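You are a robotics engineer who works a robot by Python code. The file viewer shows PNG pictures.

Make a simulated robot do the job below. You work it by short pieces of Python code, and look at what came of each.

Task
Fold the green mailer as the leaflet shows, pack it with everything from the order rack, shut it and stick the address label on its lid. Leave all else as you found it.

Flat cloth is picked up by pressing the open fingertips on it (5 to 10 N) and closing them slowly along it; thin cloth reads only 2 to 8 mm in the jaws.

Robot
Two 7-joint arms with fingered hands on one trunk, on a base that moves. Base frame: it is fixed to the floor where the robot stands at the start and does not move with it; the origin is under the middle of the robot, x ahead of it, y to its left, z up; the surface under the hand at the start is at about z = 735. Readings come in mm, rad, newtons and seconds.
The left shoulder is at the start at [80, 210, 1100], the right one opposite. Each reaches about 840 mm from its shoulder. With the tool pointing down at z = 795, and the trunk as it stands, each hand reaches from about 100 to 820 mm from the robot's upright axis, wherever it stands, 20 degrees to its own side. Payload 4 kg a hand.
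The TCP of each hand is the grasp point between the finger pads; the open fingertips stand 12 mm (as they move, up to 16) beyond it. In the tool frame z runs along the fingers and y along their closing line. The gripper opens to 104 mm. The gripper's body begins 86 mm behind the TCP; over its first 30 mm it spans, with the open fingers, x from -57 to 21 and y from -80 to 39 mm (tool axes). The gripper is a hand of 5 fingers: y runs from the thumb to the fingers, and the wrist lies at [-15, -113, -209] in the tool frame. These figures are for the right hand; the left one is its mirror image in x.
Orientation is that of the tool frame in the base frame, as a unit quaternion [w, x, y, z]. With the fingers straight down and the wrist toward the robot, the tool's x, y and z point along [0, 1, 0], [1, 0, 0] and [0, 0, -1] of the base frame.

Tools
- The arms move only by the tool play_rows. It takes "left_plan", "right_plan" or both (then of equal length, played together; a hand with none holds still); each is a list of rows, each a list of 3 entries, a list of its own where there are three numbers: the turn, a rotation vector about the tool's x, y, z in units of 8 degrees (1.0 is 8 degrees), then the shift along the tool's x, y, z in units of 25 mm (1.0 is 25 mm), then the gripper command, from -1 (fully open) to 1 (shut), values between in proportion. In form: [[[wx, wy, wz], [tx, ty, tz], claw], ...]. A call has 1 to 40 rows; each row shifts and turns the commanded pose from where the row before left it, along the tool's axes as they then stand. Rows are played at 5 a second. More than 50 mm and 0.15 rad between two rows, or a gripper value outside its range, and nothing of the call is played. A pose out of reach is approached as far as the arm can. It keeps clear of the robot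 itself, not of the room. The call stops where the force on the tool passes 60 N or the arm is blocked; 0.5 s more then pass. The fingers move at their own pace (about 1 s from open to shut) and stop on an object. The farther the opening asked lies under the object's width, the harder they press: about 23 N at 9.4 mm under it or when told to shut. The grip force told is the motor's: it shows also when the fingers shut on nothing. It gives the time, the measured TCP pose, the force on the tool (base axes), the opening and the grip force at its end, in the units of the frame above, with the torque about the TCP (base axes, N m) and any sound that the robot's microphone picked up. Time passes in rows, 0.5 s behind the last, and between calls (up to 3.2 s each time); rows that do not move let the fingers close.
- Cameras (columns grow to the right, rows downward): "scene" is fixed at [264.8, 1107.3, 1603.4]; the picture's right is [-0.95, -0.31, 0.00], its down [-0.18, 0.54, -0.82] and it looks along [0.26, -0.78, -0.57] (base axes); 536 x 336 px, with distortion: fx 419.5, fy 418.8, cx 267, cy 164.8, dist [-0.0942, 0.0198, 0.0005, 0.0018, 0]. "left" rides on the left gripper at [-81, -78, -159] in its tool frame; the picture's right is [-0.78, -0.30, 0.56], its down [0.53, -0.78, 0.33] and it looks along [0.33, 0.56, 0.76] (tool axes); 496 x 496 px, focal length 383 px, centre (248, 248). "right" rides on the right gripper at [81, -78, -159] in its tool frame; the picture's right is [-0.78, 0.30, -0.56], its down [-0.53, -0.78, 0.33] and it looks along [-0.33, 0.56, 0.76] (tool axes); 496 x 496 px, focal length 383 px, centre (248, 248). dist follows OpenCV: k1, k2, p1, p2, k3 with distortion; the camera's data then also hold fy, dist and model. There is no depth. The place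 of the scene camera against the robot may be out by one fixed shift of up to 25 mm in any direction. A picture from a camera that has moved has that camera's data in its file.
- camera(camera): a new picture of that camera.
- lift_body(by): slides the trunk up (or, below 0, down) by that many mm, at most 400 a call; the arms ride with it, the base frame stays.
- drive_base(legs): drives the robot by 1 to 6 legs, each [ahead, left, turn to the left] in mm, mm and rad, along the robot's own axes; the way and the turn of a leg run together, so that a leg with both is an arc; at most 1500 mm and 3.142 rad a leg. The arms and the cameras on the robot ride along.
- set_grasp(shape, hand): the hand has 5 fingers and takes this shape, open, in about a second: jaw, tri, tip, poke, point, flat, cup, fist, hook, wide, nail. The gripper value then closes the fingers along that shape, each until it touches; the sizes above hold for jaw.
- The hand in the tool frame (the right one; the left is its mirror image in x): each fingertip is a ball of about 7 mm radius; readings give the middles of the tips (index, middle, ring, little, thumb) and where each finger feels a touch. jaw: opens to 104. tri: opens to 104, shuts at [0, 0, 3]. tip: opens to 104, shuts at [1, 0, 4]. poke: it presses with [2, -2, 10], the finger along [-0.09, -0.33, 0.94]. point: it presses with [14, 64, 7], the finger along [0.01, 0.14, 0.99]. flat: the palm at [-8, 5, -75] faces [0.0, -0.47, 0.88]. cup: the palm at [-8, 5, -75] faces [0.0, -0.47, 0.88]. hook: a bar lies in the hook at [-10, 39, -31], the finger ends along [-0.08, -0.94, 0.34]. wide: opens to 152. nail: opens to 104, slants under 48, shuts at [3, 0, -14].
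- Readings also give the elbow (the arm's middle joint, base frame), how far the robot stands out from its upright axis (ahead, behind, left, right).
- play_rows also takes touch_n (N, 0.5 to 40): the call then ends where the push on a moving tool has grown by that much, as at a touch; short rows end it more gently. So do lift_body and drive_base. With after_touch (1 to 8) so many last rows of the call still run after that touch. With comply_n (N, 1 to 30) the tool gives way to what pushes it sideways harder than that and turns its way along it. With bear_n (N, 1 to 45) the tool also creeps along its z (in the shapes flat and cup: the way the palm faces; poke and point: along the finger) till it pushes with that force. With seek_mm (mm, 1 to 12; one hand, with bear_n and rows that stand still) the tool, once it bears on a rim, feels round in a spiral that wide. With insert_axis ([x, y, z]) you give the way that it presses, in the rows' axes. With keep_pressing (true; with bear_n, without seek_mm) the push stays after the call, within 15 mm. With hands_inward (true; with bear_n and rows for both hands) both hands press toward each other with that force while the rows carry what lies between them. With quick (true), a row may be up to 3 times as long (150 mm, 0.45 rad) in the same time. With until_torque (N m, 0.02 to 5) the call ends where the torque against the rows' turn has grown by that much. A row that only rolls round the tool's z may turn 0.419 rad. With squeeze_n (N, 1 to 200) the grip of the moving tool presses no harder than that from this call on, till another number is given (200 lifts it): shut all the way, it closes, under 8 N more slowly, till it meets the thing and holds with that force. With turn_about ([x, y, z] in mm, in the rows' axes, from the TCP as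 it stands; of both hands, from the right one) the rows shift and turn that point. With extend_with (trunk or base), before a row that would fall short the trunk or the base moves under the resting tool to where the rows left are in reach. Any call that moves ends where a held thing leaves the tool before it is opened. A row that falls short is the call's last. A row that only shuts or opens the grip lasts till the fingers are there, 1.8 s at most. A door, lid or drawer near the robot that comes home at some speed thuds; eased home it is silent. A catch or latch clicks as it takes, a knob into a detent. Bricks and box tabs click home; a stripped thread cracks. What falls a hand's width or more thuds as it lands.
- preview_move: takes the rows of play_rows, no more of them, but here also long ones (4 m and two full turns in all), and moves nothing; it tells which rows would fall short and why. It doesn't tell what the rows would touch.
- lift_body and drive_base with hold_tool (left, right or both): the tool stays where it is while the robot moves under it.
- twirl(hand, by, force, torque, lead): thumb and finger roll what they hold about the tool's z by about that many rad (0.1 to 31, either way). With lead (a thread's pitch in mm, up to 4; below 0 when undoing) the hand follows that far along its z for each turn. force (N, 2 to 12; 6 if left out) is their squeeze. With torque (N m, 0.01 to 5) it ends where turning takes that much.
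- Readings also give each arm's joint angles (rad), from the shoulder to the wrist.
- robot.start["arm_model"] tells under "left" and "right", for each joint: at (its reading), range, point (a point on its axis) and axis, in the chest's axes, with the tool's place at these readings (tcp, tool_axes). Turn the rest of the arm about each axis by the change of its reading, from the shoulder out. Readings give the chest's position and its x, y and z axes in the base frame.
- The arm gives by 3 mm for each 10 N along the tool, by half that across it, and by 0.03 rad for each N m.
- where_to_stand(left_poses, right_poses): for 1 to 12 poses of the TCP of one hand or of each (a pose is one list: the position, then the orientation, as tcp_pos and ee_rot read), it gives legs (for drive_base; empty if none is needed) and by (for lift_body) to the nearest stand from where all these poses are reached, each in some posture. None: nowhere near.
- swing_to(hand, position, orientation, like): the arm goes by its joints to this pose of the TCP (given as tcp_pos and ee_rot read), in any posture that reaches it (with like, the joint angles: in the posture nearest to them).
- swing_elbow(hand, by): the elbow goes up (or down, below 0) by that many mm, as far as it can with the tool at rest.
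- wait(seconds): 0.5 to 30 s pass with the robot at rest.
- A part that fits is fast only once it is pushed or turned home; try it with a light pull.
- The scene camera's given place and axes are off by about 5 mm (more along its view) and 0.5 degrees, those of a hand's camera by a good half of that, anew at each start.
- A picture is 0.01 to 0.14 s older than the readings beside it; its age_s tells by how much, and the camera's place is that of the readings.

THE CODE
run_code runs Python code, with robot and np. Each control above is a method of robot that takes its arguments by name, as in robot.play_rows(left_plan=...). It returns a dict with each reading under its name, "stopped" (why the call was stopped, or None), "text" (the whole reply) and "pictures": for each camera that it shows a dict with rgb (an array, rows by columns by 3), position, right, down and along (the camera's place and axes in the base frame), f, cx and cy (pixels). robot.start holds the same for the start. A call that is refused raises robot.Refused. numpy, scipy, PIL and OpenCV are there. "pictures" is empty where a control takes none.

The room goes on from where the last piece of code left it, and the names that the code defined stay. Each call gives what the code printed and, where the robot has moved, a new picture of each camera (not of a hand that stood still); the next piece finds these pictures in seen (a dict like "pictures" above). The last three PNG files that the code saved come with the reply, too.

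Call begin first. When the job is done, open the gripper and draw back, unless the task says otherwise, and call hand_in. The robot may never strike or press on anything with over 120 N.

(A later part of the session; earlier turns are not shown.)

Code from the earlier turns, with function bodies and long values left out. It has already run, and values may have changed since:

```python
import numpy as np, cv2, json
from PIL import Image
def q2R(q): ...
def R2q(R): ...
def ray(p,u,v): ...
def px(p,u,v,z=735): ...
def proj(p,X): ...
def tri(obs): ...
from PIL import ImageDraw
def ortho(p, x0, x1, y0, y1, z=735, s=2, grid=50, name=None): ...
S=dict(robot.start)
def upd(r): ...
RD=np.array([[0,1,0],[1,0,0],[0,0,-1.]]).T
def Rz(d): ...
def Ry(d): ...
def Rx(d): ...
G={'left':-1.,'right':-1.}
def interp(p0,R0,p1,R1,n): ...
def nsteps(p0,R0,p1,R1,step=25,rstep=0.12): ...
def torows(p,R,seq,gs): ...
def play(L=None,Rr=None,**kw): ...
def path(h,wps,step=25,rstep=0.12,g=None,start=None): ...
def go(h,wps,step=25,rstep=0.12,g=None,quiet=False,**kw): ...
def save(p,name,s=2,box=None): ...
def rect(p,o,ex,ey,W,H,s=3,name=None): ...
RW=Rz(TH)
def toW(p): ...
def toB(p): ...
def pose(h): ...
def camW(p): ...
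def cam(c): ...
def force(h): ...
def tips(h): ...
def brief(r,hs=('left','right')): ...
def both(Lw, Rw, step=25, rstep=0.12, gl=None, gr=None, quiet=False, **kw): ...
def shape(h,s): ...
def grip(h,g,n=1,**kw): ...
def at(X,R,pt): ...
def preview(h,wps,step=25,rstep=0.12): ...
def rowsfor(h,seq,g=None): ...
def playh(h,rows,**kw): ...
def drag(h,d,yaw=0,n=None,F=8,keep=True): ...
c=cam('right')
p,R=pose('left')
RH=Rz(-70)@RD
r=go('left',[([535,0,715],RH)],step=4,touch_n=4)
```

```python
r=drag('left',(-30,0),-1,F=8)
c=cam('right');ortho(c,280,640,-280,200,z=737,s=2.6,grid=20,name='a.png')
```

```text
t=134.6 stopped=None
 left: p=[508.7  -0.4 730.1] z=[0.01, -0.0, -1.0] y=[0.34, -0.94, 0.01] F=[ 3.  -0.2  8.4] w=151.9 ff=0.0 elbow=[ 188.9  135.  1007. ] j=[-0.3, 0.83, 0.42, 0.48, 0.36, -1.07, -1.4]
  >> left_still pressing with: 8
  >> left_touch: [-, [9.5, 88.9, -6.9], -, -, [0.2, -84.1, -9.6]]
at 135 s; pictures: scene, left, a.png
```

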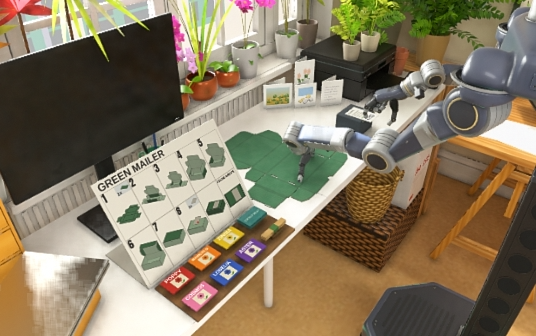

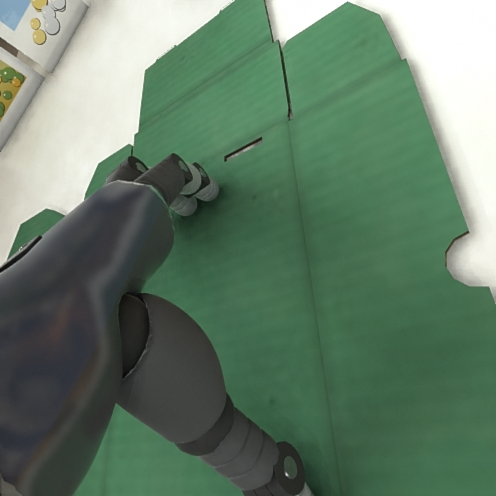

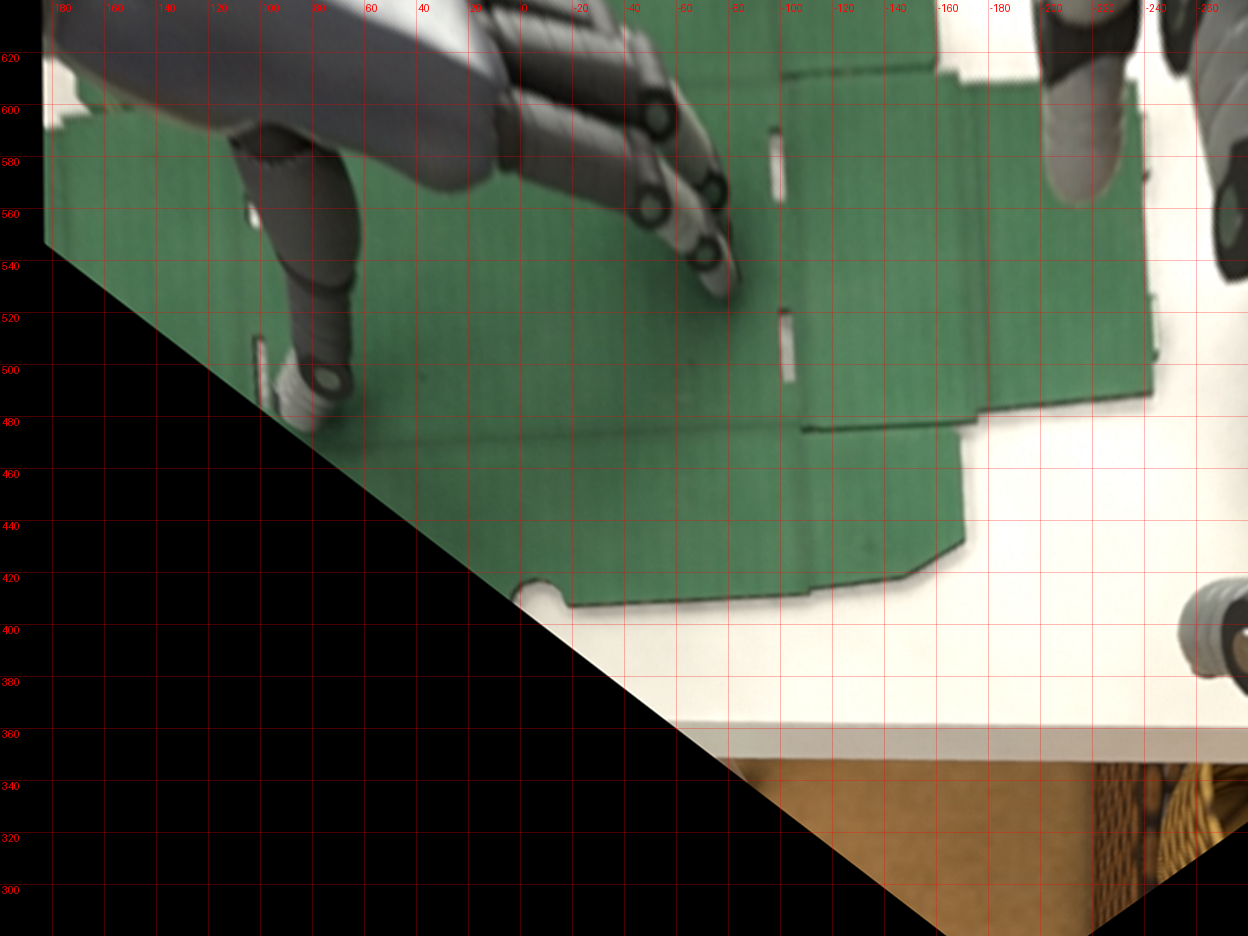

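```python
p,R=pose('left')
r=go('left',[(p+[0,0,60],R),([500,120,900],Rz(-20)@RD)],quiet=True)
shape('left','poke');shape('right','poke')
r=upd(robot.lift_body(by=-60))
r=both([([540,170,860],Rz(0)@Ry(-10)@RD)],[([540,-170,860],Rz(0)@Ry(-10)@RD)])
cl,cr=cam('left'),cam('right')
ortho(cl,420,760,60,360,z=736,s=3,grid=20,name='a.png');ortho(cr,420,760,-360,-60,z=736,s=3,grid=20,name='b.png')
print(S['left_fingertips'],S['right_fingertips'])
```

```text
t=144.5 stopped=None
 left: p=[538.6 168.3 860.1] z=[0.18, 0.0, -0.98] y=[0.98, 0.0, 0.18] F=[-0.2 -0.4 -0.5] w=0.0 ff=0.1 elbow=[126.4 130.5 904.7] j=[-0.43, 0.6, 0.55, 1.49, -0.19, -1.18, -0.18]
 right: p=[ 538.6 -167.7  859.7] z=[0.17, -0.01, -0.99] y=[0.99, 0.01, 0.17] F=[ 0.8  0.8 -0.8] w=0.2 ff=0.2 elbow=[ 173.5 -385.4  996.8] j=[0.67, 1.0, -1.35, 1.48, 0.41, -1.09, 0.8]
[[-2.4, 1.1, 3.0], [9.0, -4.0, -46.6], [25.6, -7.2, -55.6], [38.4, -8.6, -62.0], [-5.8, -2.8, -40.7]] [[2.3, 1.2, 3.4], [-9.8, -3.9, -46.3], [-25.0, -7.0, -54.6], [-36.7, -9.2, -61.0], [6.8, -3.1, -41.1]]
at 144 s; pictures: scene, right, left, a.png, b.png
```

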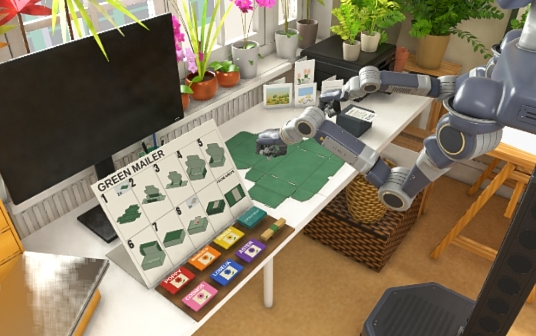

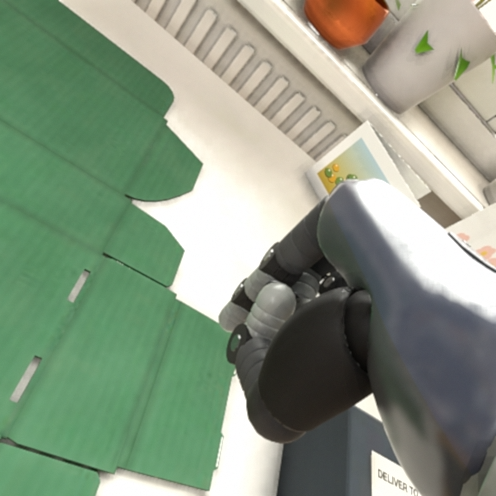

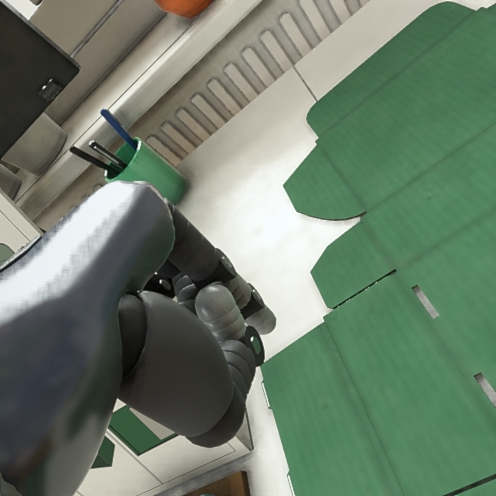

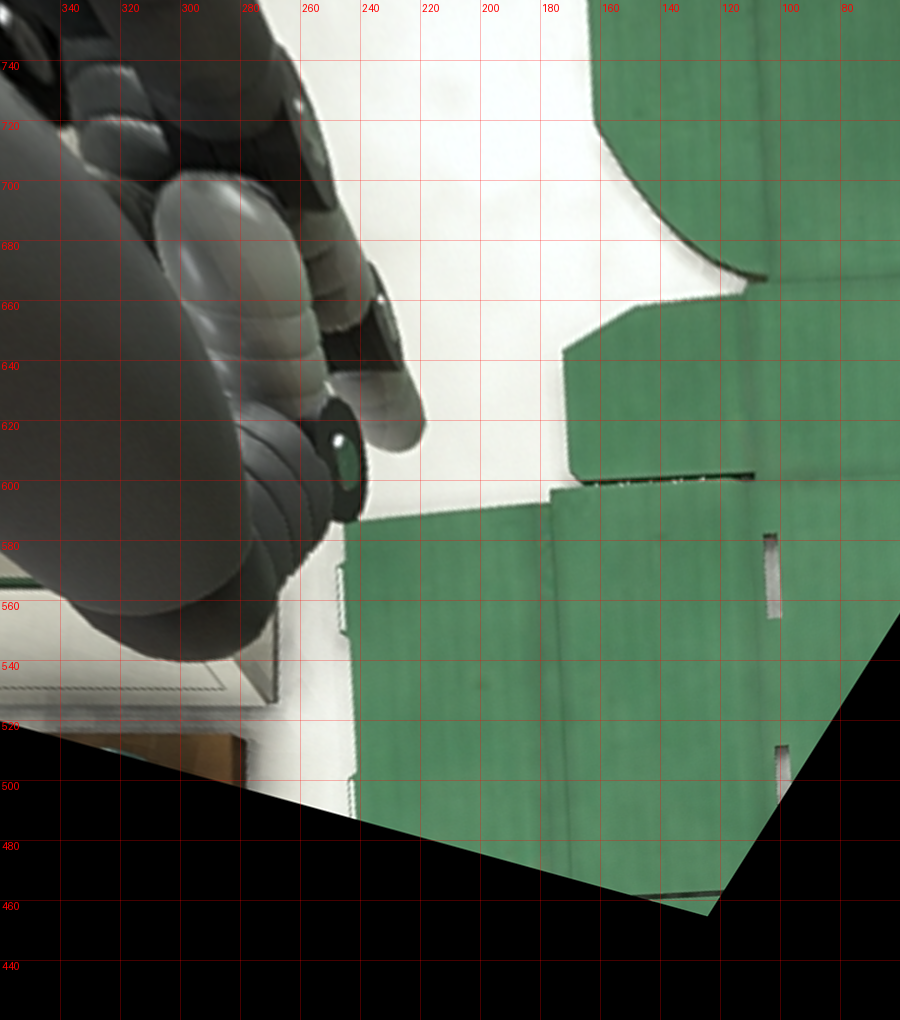

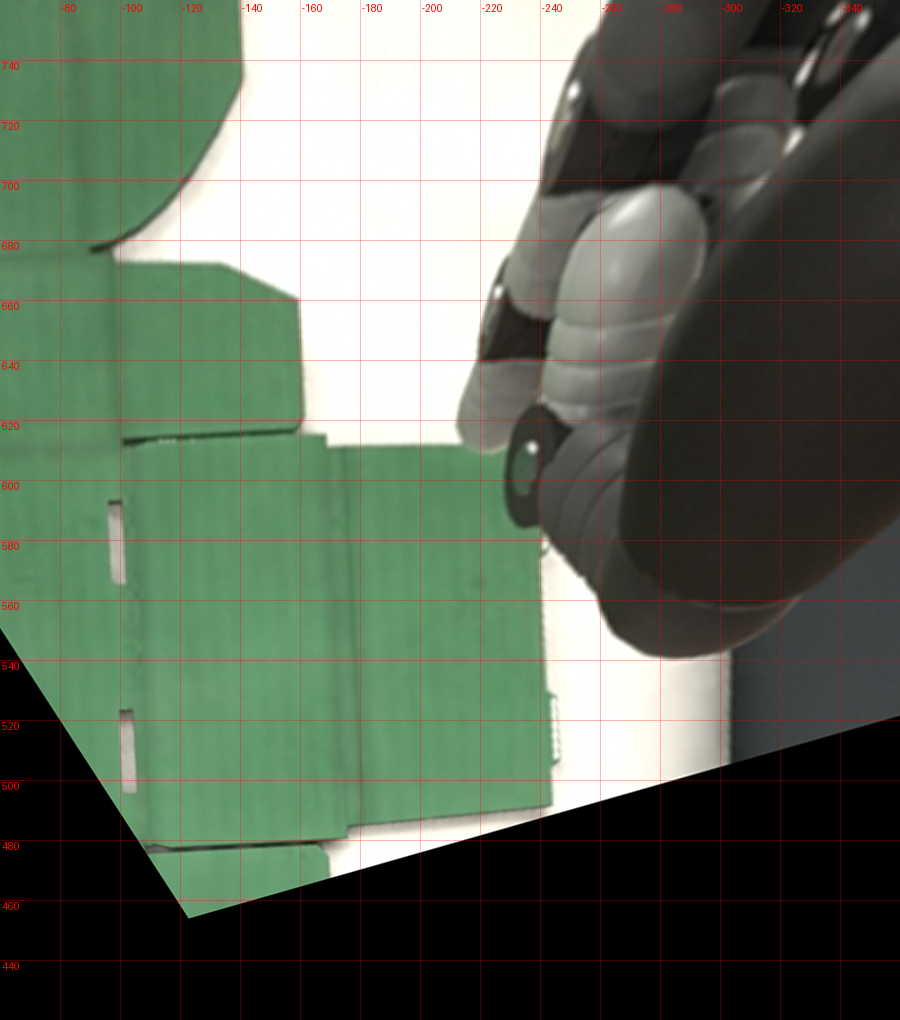

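```python
PK={'left':np.array([-2.4,1.1,3.2]),'right':np.array([2.3,1.2,3.4])}
RP=Ry(-8)@RD
r=both([at([612,192,775],RP,PK['left'])],[at([630,-190,775],RP,PK['right'])],quiet=True)
for h in('left','right'):
    p,R=pose(h);r=go(h,[(p-[0,0,40],R)],step=4,touch_n=2.5);print(tips(h)[0])
def bothseq(sl,sr,gl=None,gr=None,**kw):
    return play(rowsfor('left',sl,gl),rowsfor('right',sr,gr),**kw)
pl,Rl=pose('left');pr,Rr_=pose('right')
n=10
sl=[(pl,Rl)]*2+interp(pl,Rl,np.array([560-0.0,pl[1],pl[2]]),Rl,n);sr=[(pr,Rr_)]*2+interp(pr,Rr_,np.array([560.,pr[1],pr[2]]),Rr_,n)
r=bothseq(sl,sr,bear_n=2);brief(r);print(tips('left')[0],tips('right')[0])
```

```text
t=148.5 stopped=stopped in row 10 (left hand): the force on the tool changed by as much as was asked; the commanded pose now lies on the row's line, as far along as the tool got
 left: p=[610.  194.9 745.2] z=[0.13, 0.0, -0.99] y=[0.99, -0.0, 0.13] F=[0.6 0.  0.4] w=0.0 ff=0.0 elbow=[172.4 152.3 929.4] j=[-0.23, 0.74, 0.54, 0.88, -0.17, -0.77, -0.26]
  >> left_touch: [[-4.7, 3.1, 11.2], -, -, -, -]
  >> stopped in row 10 (left hand): the force on the tool changed by as much as was asked; the commanded pose now lies on the row's line, as far along as the tool got
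[611.5 192.5 742.4]
t=151.1 stopped=stopped in row 10 (right hand): the force on the tool changed by as much as was asked; the commanded pose now lies on the row's line, as far along as the tool got
 right: p=[ 628.9 -194.3  745.7] z=[0.14, 0.0, -0.99] y=[0.99, -0.01, 0.14] F=[0.2 0.2 0.7] w=0.2 ff=0.0 elbow=[ 214.7 -328.2  998.3] j=[0.38, 1.0, -1.29, 0.76, 0.55, -0.63, 0.62]
  >> right_touch: [[5.1, 6.5, 10.8], -, -, -, -]
  >> stopped in row 10 (right hand): the force on the tool changed by as much as was asked; the commanded pose now lies on the row's line, as far along as the tool got
[ 632.4 -192.5  741.9]
t=154.0 stopped=None
 left: p=[560.4 196.5 746.1] z=[0.14, -0.0, -0.99] y=[0.99, 0.0, 0.14] F=[-1.   0.3  1.1] w=0.0 ff=0.1 elbow=[124.2 153.1 901.2] j=[-0.31, 0.56, 0.55, 1.15, -0.1, -0.87, -0.24]
 right: p=[ 559.2 -193.1  745.7] z=[0.14, 0.0, -0.99] y=[0.99, -0.01, 0.14] F=[0.2 0.2 0.9] w=0.2 ff=0.0 elbow=[ 156.9 -360.6  959.2] j=[0.63, 0.84, -1.34, 1.16, 0.34, -0.79, 0.71]
  >> left_touch: [[-5.2, 4.1, 10.9], -, -, -, -]
  >> right_touch: [[4.3, 2.0, 9.3], -, -, -, -]
[561.1 193.6 742.9] [ 558.9 -190.9  742.6]
at 154 s; pictures: scene, right, left
```

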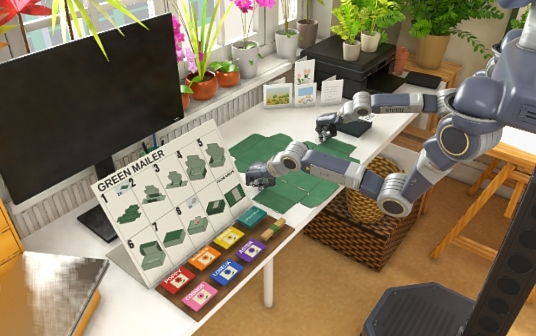

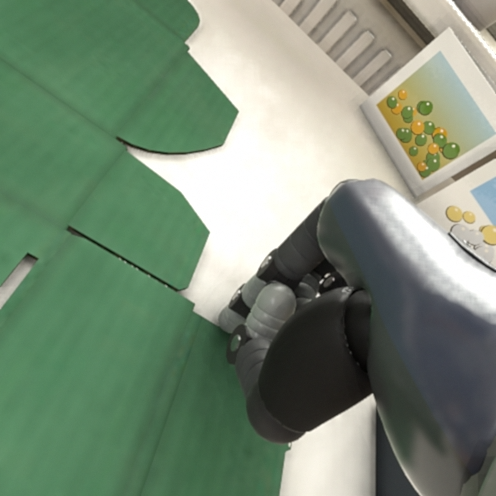

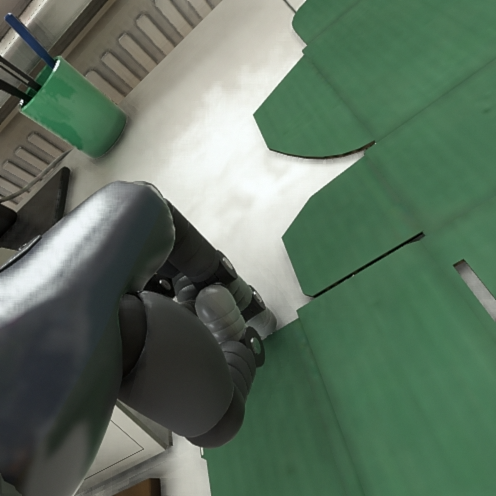

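```python
pl,Rl=pose('left');pr,Rr_=pose('right')
n=14
sl=[(pl,Rl)]*2+interp(pl,Rl,np.array([476.,195,pl[2]]),Rl,n);sr=[(pr,Rr_)]*2+interp(pr,Rr_,np.array([476.,-193,pr[2]]),Rr_,n)
r=bothseq(sl,sr,bear_n=2);brief(r);print(tips('left')[0],tips('right')[0])
pl,Rl=pose('left');pr,Rr_=pose('right')
r=both([(pl+[5,0,10],),([440,130,880],Rz(-35)@RD)],[(pr+[5,0,10],),([380,-150,880],Rz(25)@RD)],step=20)
cl,cr=cam('left'),cam('right')
ortho(cl,260,740,-260,260,z=736,s=2.4,grid=20,name='a.png');ortho(cr,260,740,-260,260,z=736,s=2.4,grid=20,name='b.png')
```

```text
t=157.7 stopped=None
 left: p=[473.4 194.2 745.7] z=[0.13, 0.0, -0.99] y=[0.99, -0.0, 0.13] F=[ 0.5  0.7 -0.1] w=0.0 ff=0.1 elbow=[ 42.5 168.2 870. ] j=[-0.42, 0.26, 0.55, 1.52, -0.03, -0.96, -0.15]
 right: p=[ 476. -192.  746.] z=[0.14, 0.01, -0.99] y=[0.99, -0.0, 0.14] F=[-0.  -0.8  1.5] w=0.2 ff=0.3 elbow=[  80.8 -367.6  916.6] j=[0.93, 0.63, -1.47, 1.51, 0.17, -0.92, 0.68]
  >> left_touch: [[-3.4, -1.6, 7.7], -, -, -, -]
  >> right_touch: [[2.6, -0.6, 7.7], -, -, -, -]
[472.7 191.  743.1] [ 477.  -189.2  743. ]
t=160.2 stopped=None
 left: p=[441.5 130.6 879.8] z=[0.0, 0.0, -1.0] y=[0.82, -0.57, 0.0] F=[ 0.1  0.6 -0.7] w=0.0 ff=0.1 elbow=[126.3 153.  901.2] j=[-0.3, 0.57, 0.41, 1.68, 0.19, -1.7, -0.65]
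 right: p=[ 379.  -150.4  880. ] z=[-0.0, -0.0, -1.0] y=[0.91, 0.42, -0.0] F=[-0.  -0.2  0.5] w=0.2 ff=0.1 elbow=[  99.  -426.6  981.4] j=[1.0, 0.92, -1.43, 1.96, 0.76, -1.31, 0.36]
at 160 s; pictures: scene, right, left, a.png, b.png
```

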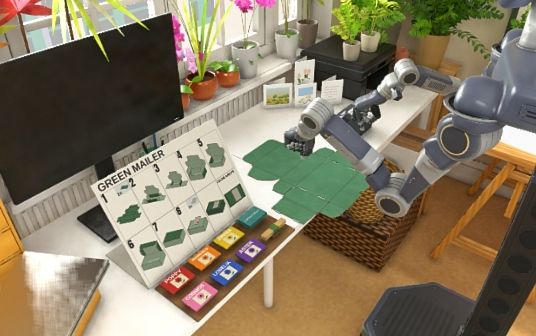

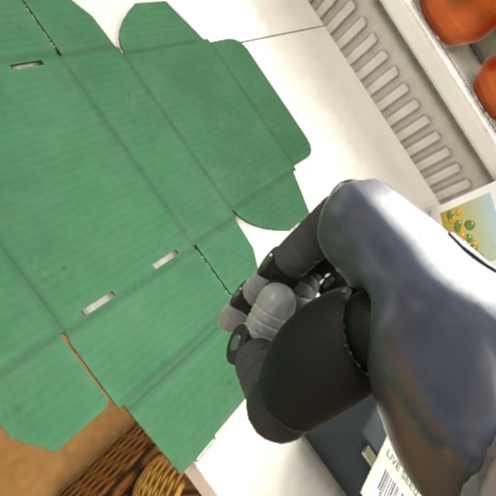

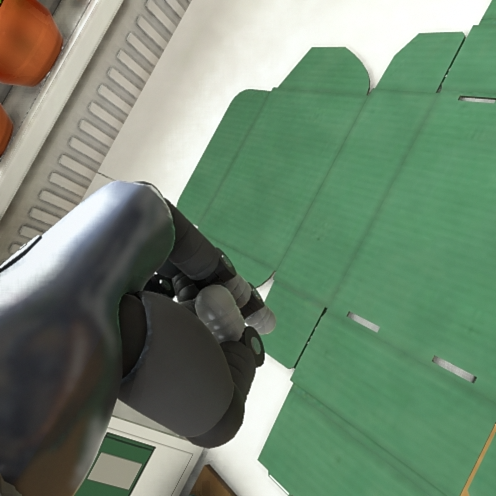

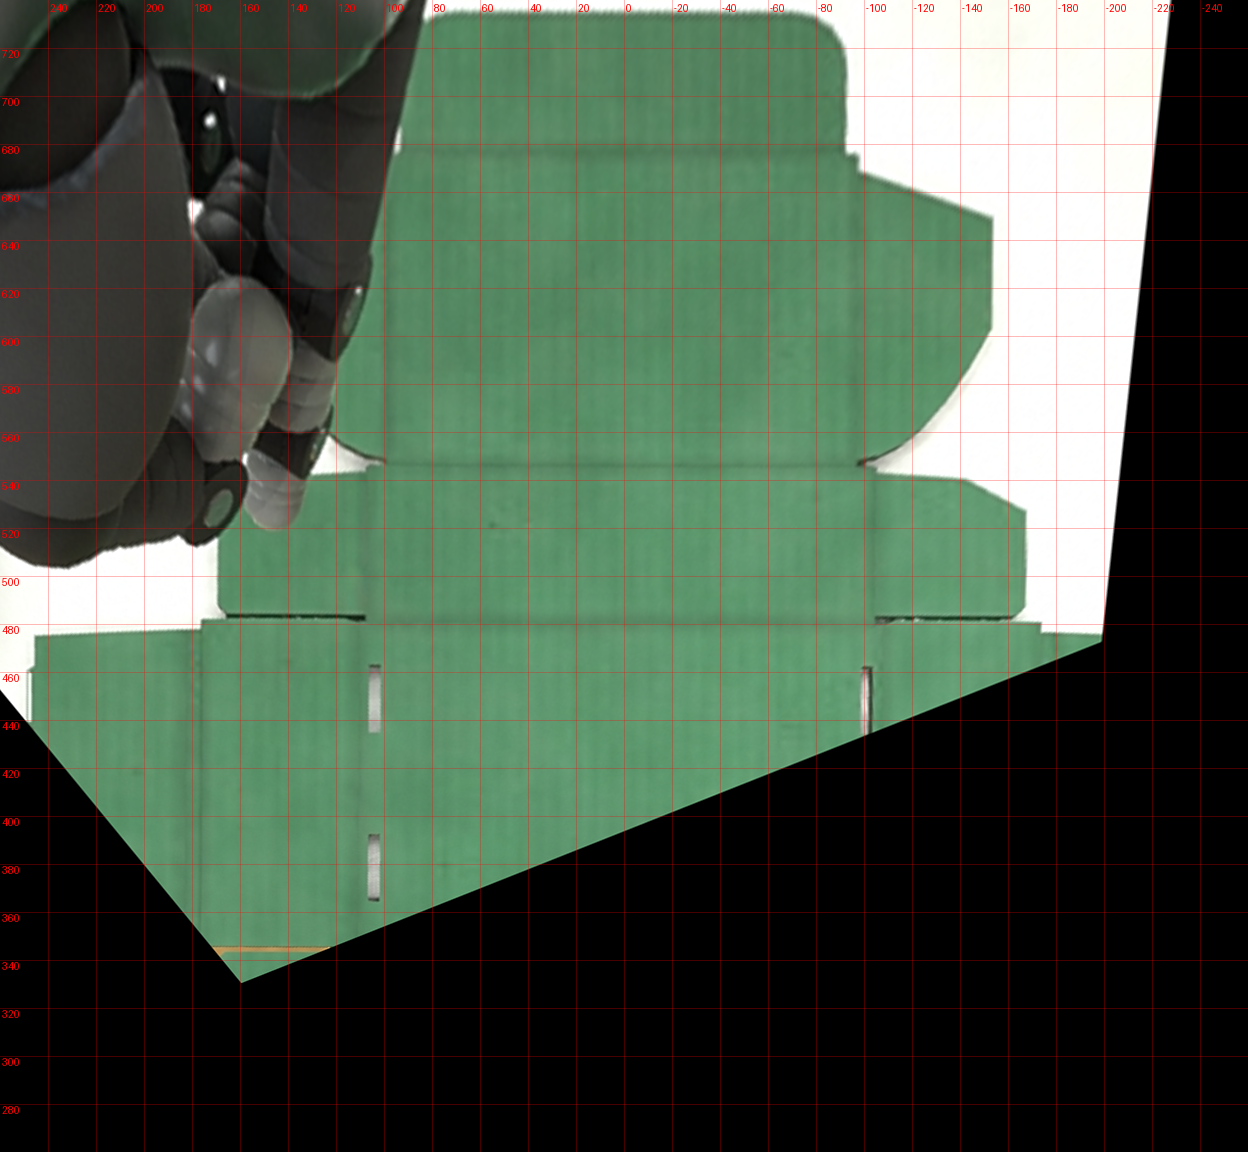

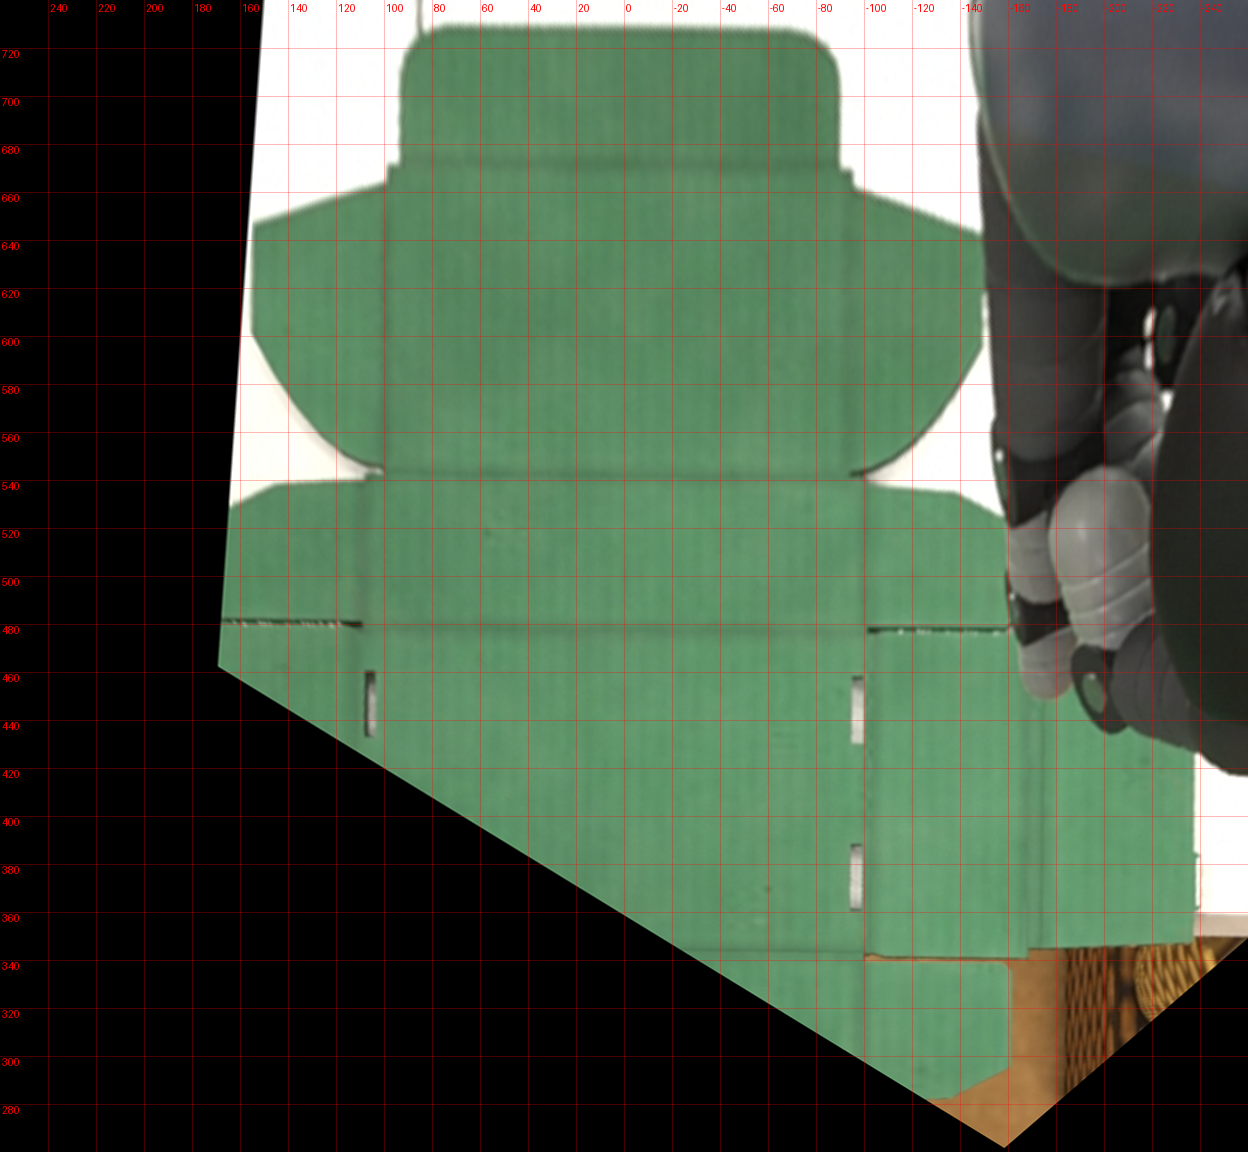

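```python
def T(R=np.eye(3),t=(0,0,0)):
    M=np.eye(4);M[:3,:3]=R;M[:3,3]=t;return M
# every panel frame: x away from hinge, y along hinge, z = inner face normal
EAR=[(0,3),(58,3),(61.5,7),(61.5,47),(38,61),(0,63)]
DUST=[(0,1),(15,4),(28,14),(43,35),(56,58),(56,104),(0,122)]
def model(st):
    B=T(Rz(st.get('yaw',0)),(st['x'],st['y'],st.get('z',736.0)))
    a=lambda k:st.get(k,0)
    F={'base':B};Pn={'base':[(-67,-108),(67,-108),(67,108),(-67,108)]}
    def add(n,par,t,yaw,ang,poly): F[n]=F[par]@T(Rz(yaw),(t[0],t[1],0))@T(Ry(-ang));Pn[n]=poly
    add('F','base',(-67,0),180,a('F'),[(0,-105),(65,-105),(65,-11),(57,-8),(54,0),(57,8),(65,11),(65,105),(0,105)])
    add('B','base',(67,0),0,a('B'),[(0,-105),(65,-105),(65,105),(0,105)])
    add('FR','F',(0,105),90,a('FR'),[(l,-s) for l,s in EAR]);add('FL','F',(0,-105),-90,a('FL'),EAR)
    add('BL','B',(0,105),90,a('BL'),[(l,-s) for l,s in EAR]);add('BR','B',(0,-105),-90,a('BR'),EAR)
    add('lid','B',(65,0),0,a('lid'),[(0,-97),(129,-97),(129,97),(0,97)])
    add('tuck','lid',(129,0),0,a('tuck'),[(0,-92),(38,-92),(52,-86),(58,-72),(58,72),(52,86),(38,92),(0,92)])
    add('DL','lid',(0,97),90,a('DL'),[(l,-s) for l,s in DUST]);add('DR','lid',(0,-97),-90,a('DR'),DUST)
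    for n,sg in(('L',1),('R',-1)):
        add('S'+n,'base',(0,108*sg),90*sg,a('S'+n),[(0,-68.5),(65,-68.5),(65,68.5),(0,68.5)])
        add('b'+n,'S'+n,(65,0),0,a('I'+n)/2+a('d'+n),[(0,-65),(7,-65),(7,65),(0,65)])
        add('I'+n,'b'+n,(7,0),0,a('I'+n)/2-a('d'+n),[(0,-65),(63,-61),(63,61),(0,65)])
    W={n:np.array([(F[n]@np.array([x,y,0,1.]))[:3] for x,y in Pn[n]]) for n in F}
    for i,(x0,x1) in enumerate(((-49,-21.5),(21.5,49))):
        for sg in(1,-1): W['slot%d%d'%(i,sg)]=np.array([(B@np.array([x,y*sg,0,1.]))[:3] for x,y in((x0,99),(x1,99),(x1,104),(x0,104))])
    return F,W,Pn
def overlay(c,st,name=None,s=2,only=None,box=None,pts=None):
    I=Image.fromarray(c['rgb']).resize((int(c['rgb'].shape[1]*s),int(c['rgb'].shape[0]*s)),Image.LANCZOS);d=ImageDraw.Draw(I,'RGBA')
    if st is not None:
      for n,P_ in model(st)[1].items():
        if only and n not in only:continue
        for a,b in zip(P_,np.roll(P_,-1,0)):
            X=np.linspace(a,b,8);ok=(X-c['position'])@c['along']>15
            if ok.sum()<2:continue
            uv=(proj(c,X[ok])+.5)*s;d.line([tuple(x) for x in uv],fill=(255,40,40,170),width=1)
    if pts is not None:
        for u,v in (proj(c,pts)+.5)*s:d.ellipse([u-3,v-3,u+3,v+3],outline=(255,255,0,255))
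    if box:I=I.crop([int(b*s) for b in box])
    if name:I.save(name)
    return I
ST=dict(x=412,y=3.5,yaw=0)
overlay(cl,ST,'a.png');overlay(cr,ST,'b.png')
shape('left','jaw');grip('left',-0.2,2);shape('right','nail');grip('right',-0.15,2)
RH=Rz(-60)@RD
r=go('left',[([440,55,775],RH)],quiet=True)
r=go('left',[([440,55,735],RH)],step=4,touch_n=3);print(tips('left'))
r=grip('left',G['left'],4,bear_n=12,keep_pressing=True)
RN=Ry(-35)@RD;TB=np.array([0,-37,-5.8])
w=[at([300,-120,830],Rz(15)@Ry(-25)@RD,TB),at([255,-45,770],RN,TB),at([255,-45,720],RN,TB),at([290,-45,720],RN,TB)]
preview('right',w)
```

```text
t=169.9 stopped=stopped in row 9 (left hand): the force on the tool changed by as much as was asked; the commanded pose now lies on the row's line, as far along as the tool got
 left: p=[440.3  54.2 750. ] z=[-0.0, -0.01, -1.0] y=[0.5, -0.87, 0.0] F=[ 0.2  0.2 -0.7] w=62.9 ff=0.1 elbow=[102.1 154.7 890.2] j=[-0.36, 0.48, 0.38, 1.3, 0.39, -1.42, -1.06]
  >> stopped in row 9 (left hand): the force on the tool changed by as much as was asked; the commanded pose now lies on the row's line, as far along as the tool got
[[454.6  18.5 746.4]
 [468.3  27.2 745.9]
 [482.2  33.7 749.6]
 [496.4  41.2 762.4]
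 [420.7  87.5 746.9]]
every row is in reach
at 171 s; pictures: scene, right, left, a.png, b.png
```

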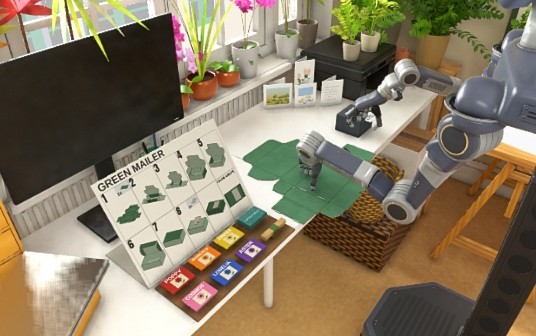

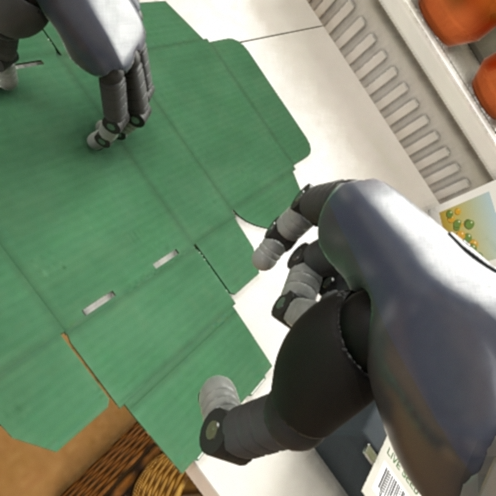

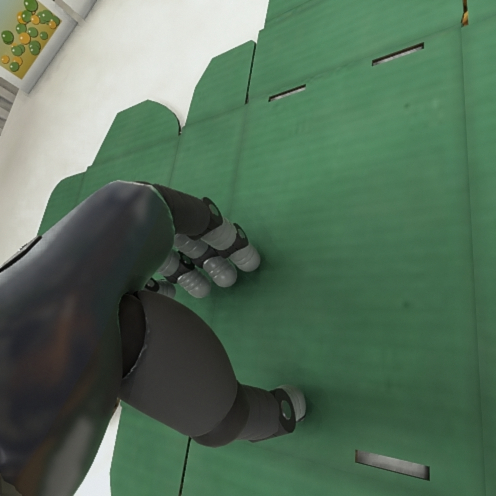

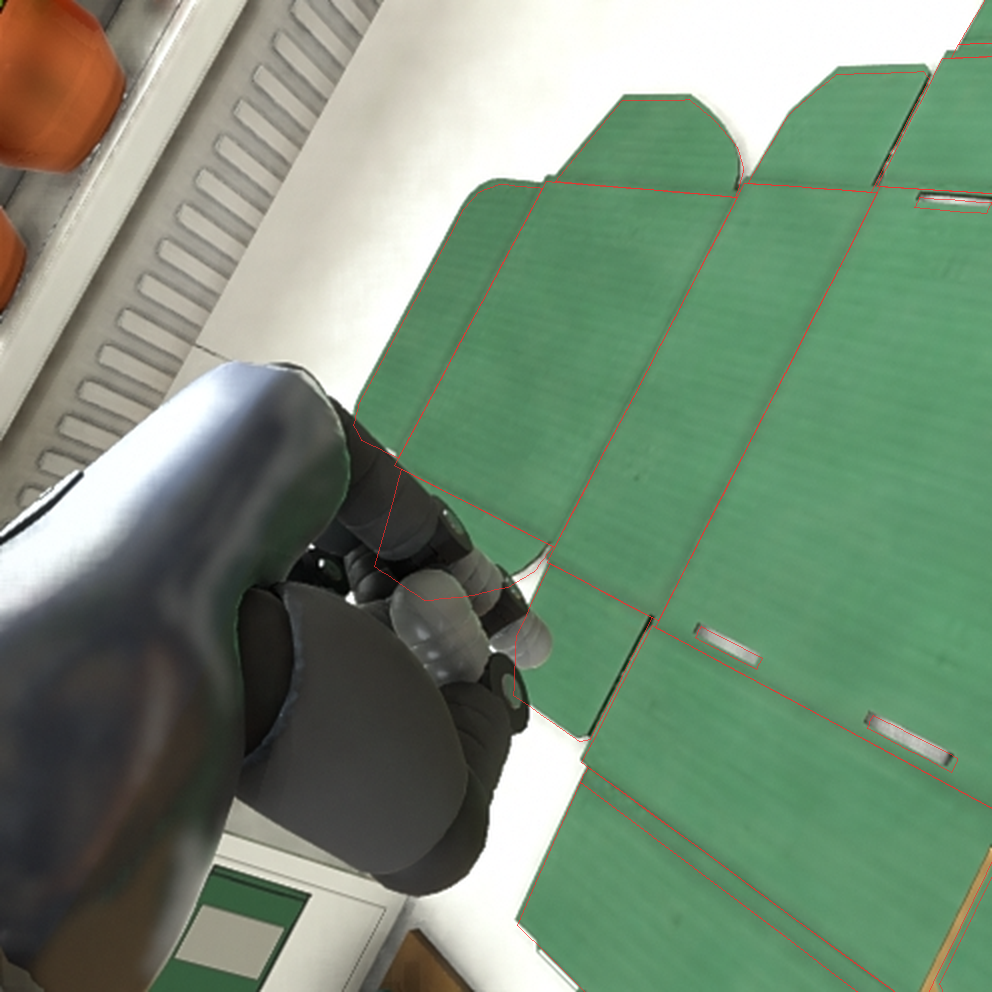

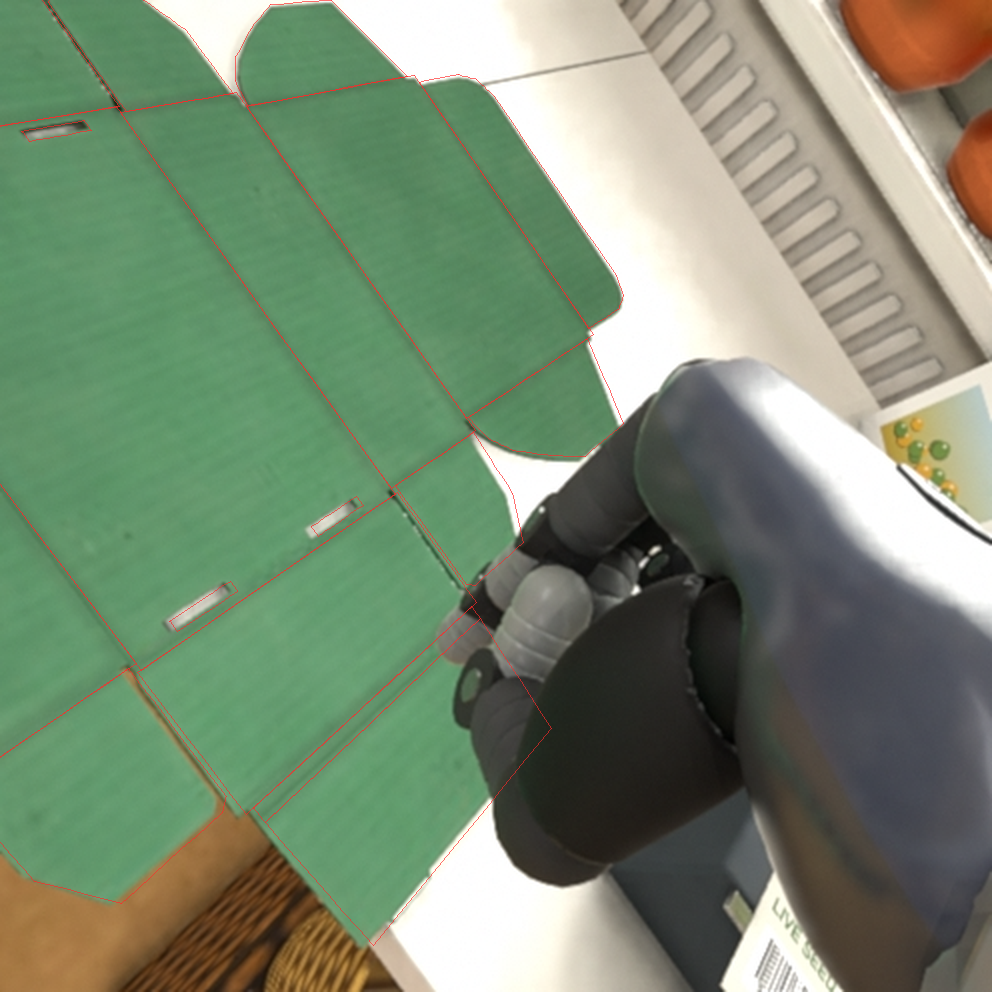

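```python
r=go('right',w[:3],step=20)
r=go('right',w[3:],step=8,touch_n=4)
save(cam('right'),'a.png',1.5)
def arcF(th,r_=55,d=9.5,y=-45,xc=345,zc=736):
    t=np.radians(th);return np.array([xc-r_*np.cos(t)-d*np.sin(t),y,zc+r_*np.sin(t)-d*np.cos(t)])
def meanF(h):
    r=upd(robot.wait(seconds=1.0));return RW.T@np.array(r.get(h+'_mean force',r[h+'_force']))
print('zero',meanF('right'))
for th in(8,20,45):
    p,R=pose('right');cur=p+R@TB
    r=go('right',[at(arcF(t),RN,TB) for t in np.linspace(max(0,th-20),th,3)[1:]],step=6,quiet=True);print(th,tips('right')[4],meanF('right'),S['right_torque'],r.get('right_touch'))
overlay(cam('right'),dict(ST,F=45),'b.png')
```

```text
t=174.0 stopped=None
 right: p=[289.  -45.8 737.3] z=[0.58, -0.0, -0.82] y=[0.82, 0.0, 0.58] F=[0.  0.  0.5] w=59.0 ff=0.1 elbow=[  75.3 -353.1  910.7] j=[0.95, 0.51, -2.52, 1.7, -0.98, -1.46, 1.84]
  >> left_still pressing with: 12
  >> left_touch: [[-10.1, 38.4, 11.8], [8.3, 37.3, 11.6], -, -, [-4.4, -44.5, 11.5]]
t=175.9 stopped=None
 right: p=[323.  -44.2 736. ] z=[0.58, -0.0, -0.82] y=[0.82, 0.0, 0.58] F=[-0.   0.4  0.3] w=59.0 ff=0.1 elbow=[  71.9 -347.8  908.1] j=[0.92, 0.5, -2.38, 1.65, -0.95, -1.35, 1.8]
  >> left_still pressing with: 12
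  >> left_touch: [[-9.5, 40.5, 12.3], [8.6, 37.7, 12.6], -, -, [-4.5, -44.1, 10.9]]
zero [-0.1  0.   0. ]
8 [288.7 -43.7 732.1] [-0.7  0.4 -1.8] [-0.02, -0.08, -0.01] [None, None, None, None, [0.1, -39.2, -15.8]]
20 [287.7 -45.4 745.2] [ 0.5 -0.1 -3.8] [-0.09, -0.14, 0.02] [None, None, None, None, [0.2, -35.3, -11.6]]
45 [297.2 -45.  768.7] [-2.9 -1.5 -3.8] [-0.07, -0.09, 0.01] [None, None, None, None, [-0.7, -32.7, -9.1]]
at 183 s; pictures: scene, right, left, a.png, b.png
```

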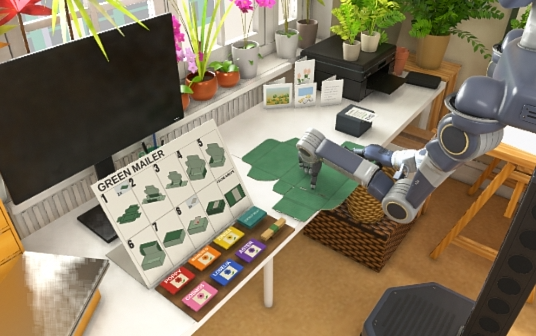

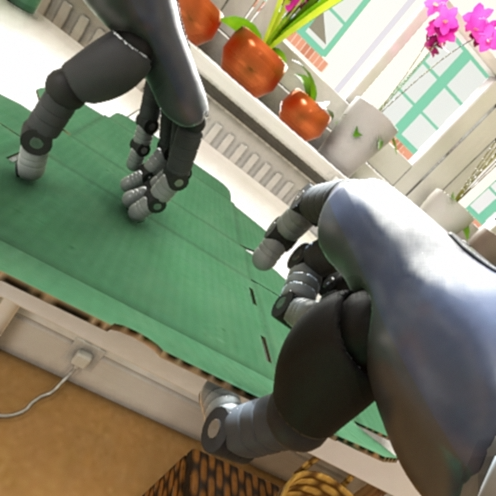

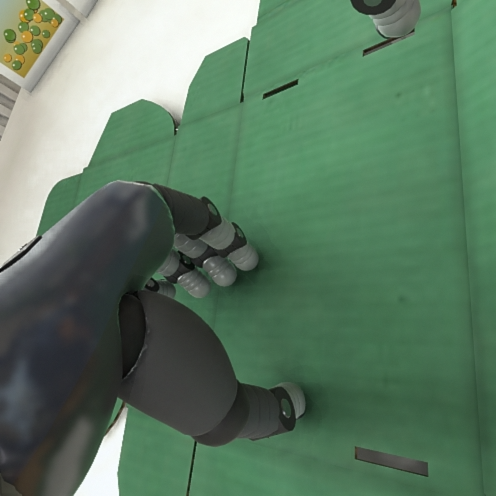

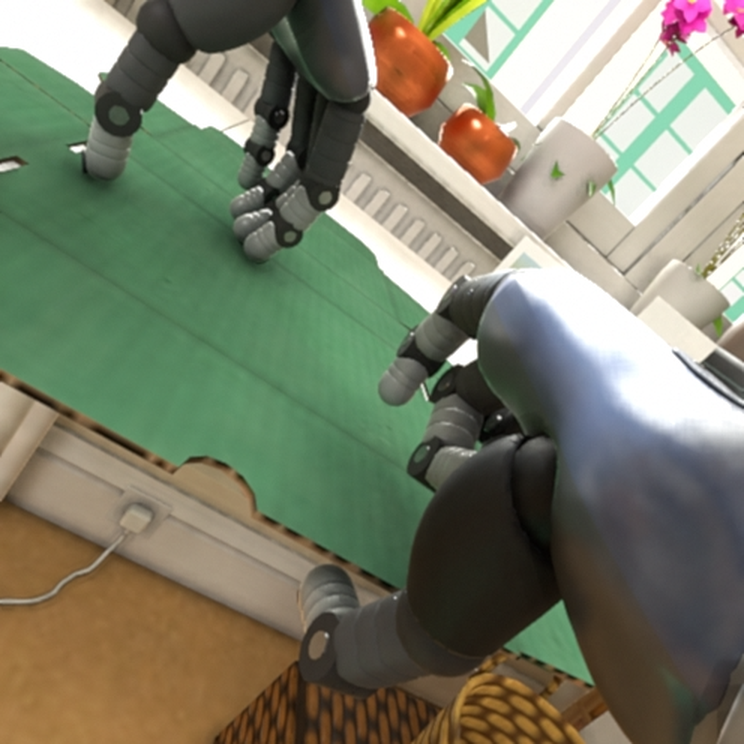

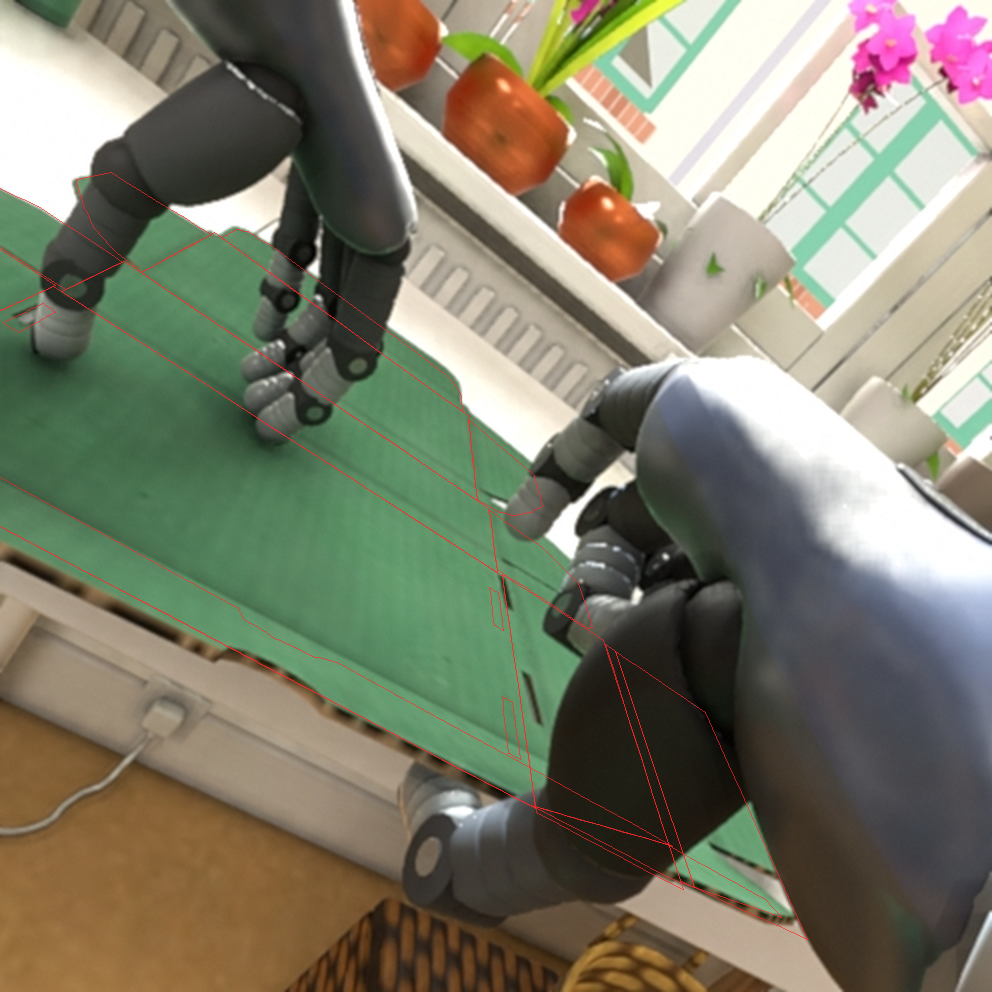

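```python
r=go('right',[at(arcF(25,58),RN,TB),at(arcF(0,60),RN,TB),at([265,-45,735],RN,TB),at([260,-60,830],Ry(-20)@RD,TB)],step=10)
c=cam('right');overlay(c,dict(ST,F=15),'b.png');overlay(cam('left'),dict(ST,F=15),'a.png')
```

```text
t=188.2 stopped=None
 right: p=[297.5 -59.9 835.7] z=[0.34, 0.01, -0.94] y=[0.94, -0.0, 0.34] F=[-0.2 -0.2  0.1] w=59.2 ff=0.1 elbow=[  64.8 -359.7  909.4] j=[0.98, 0.52, -2.16, 2.13, -0.52, -1.52, 1.26]
  >> left_still pressing with: 12
  >> left_touch: [[-9.9, 40.6, 12.0], [8.3, 37.4, 12.3], -, -, [-3.6, -43.3, 10.4]]
at 188 s; pictures: scene, right, left, b.png, a.png
```

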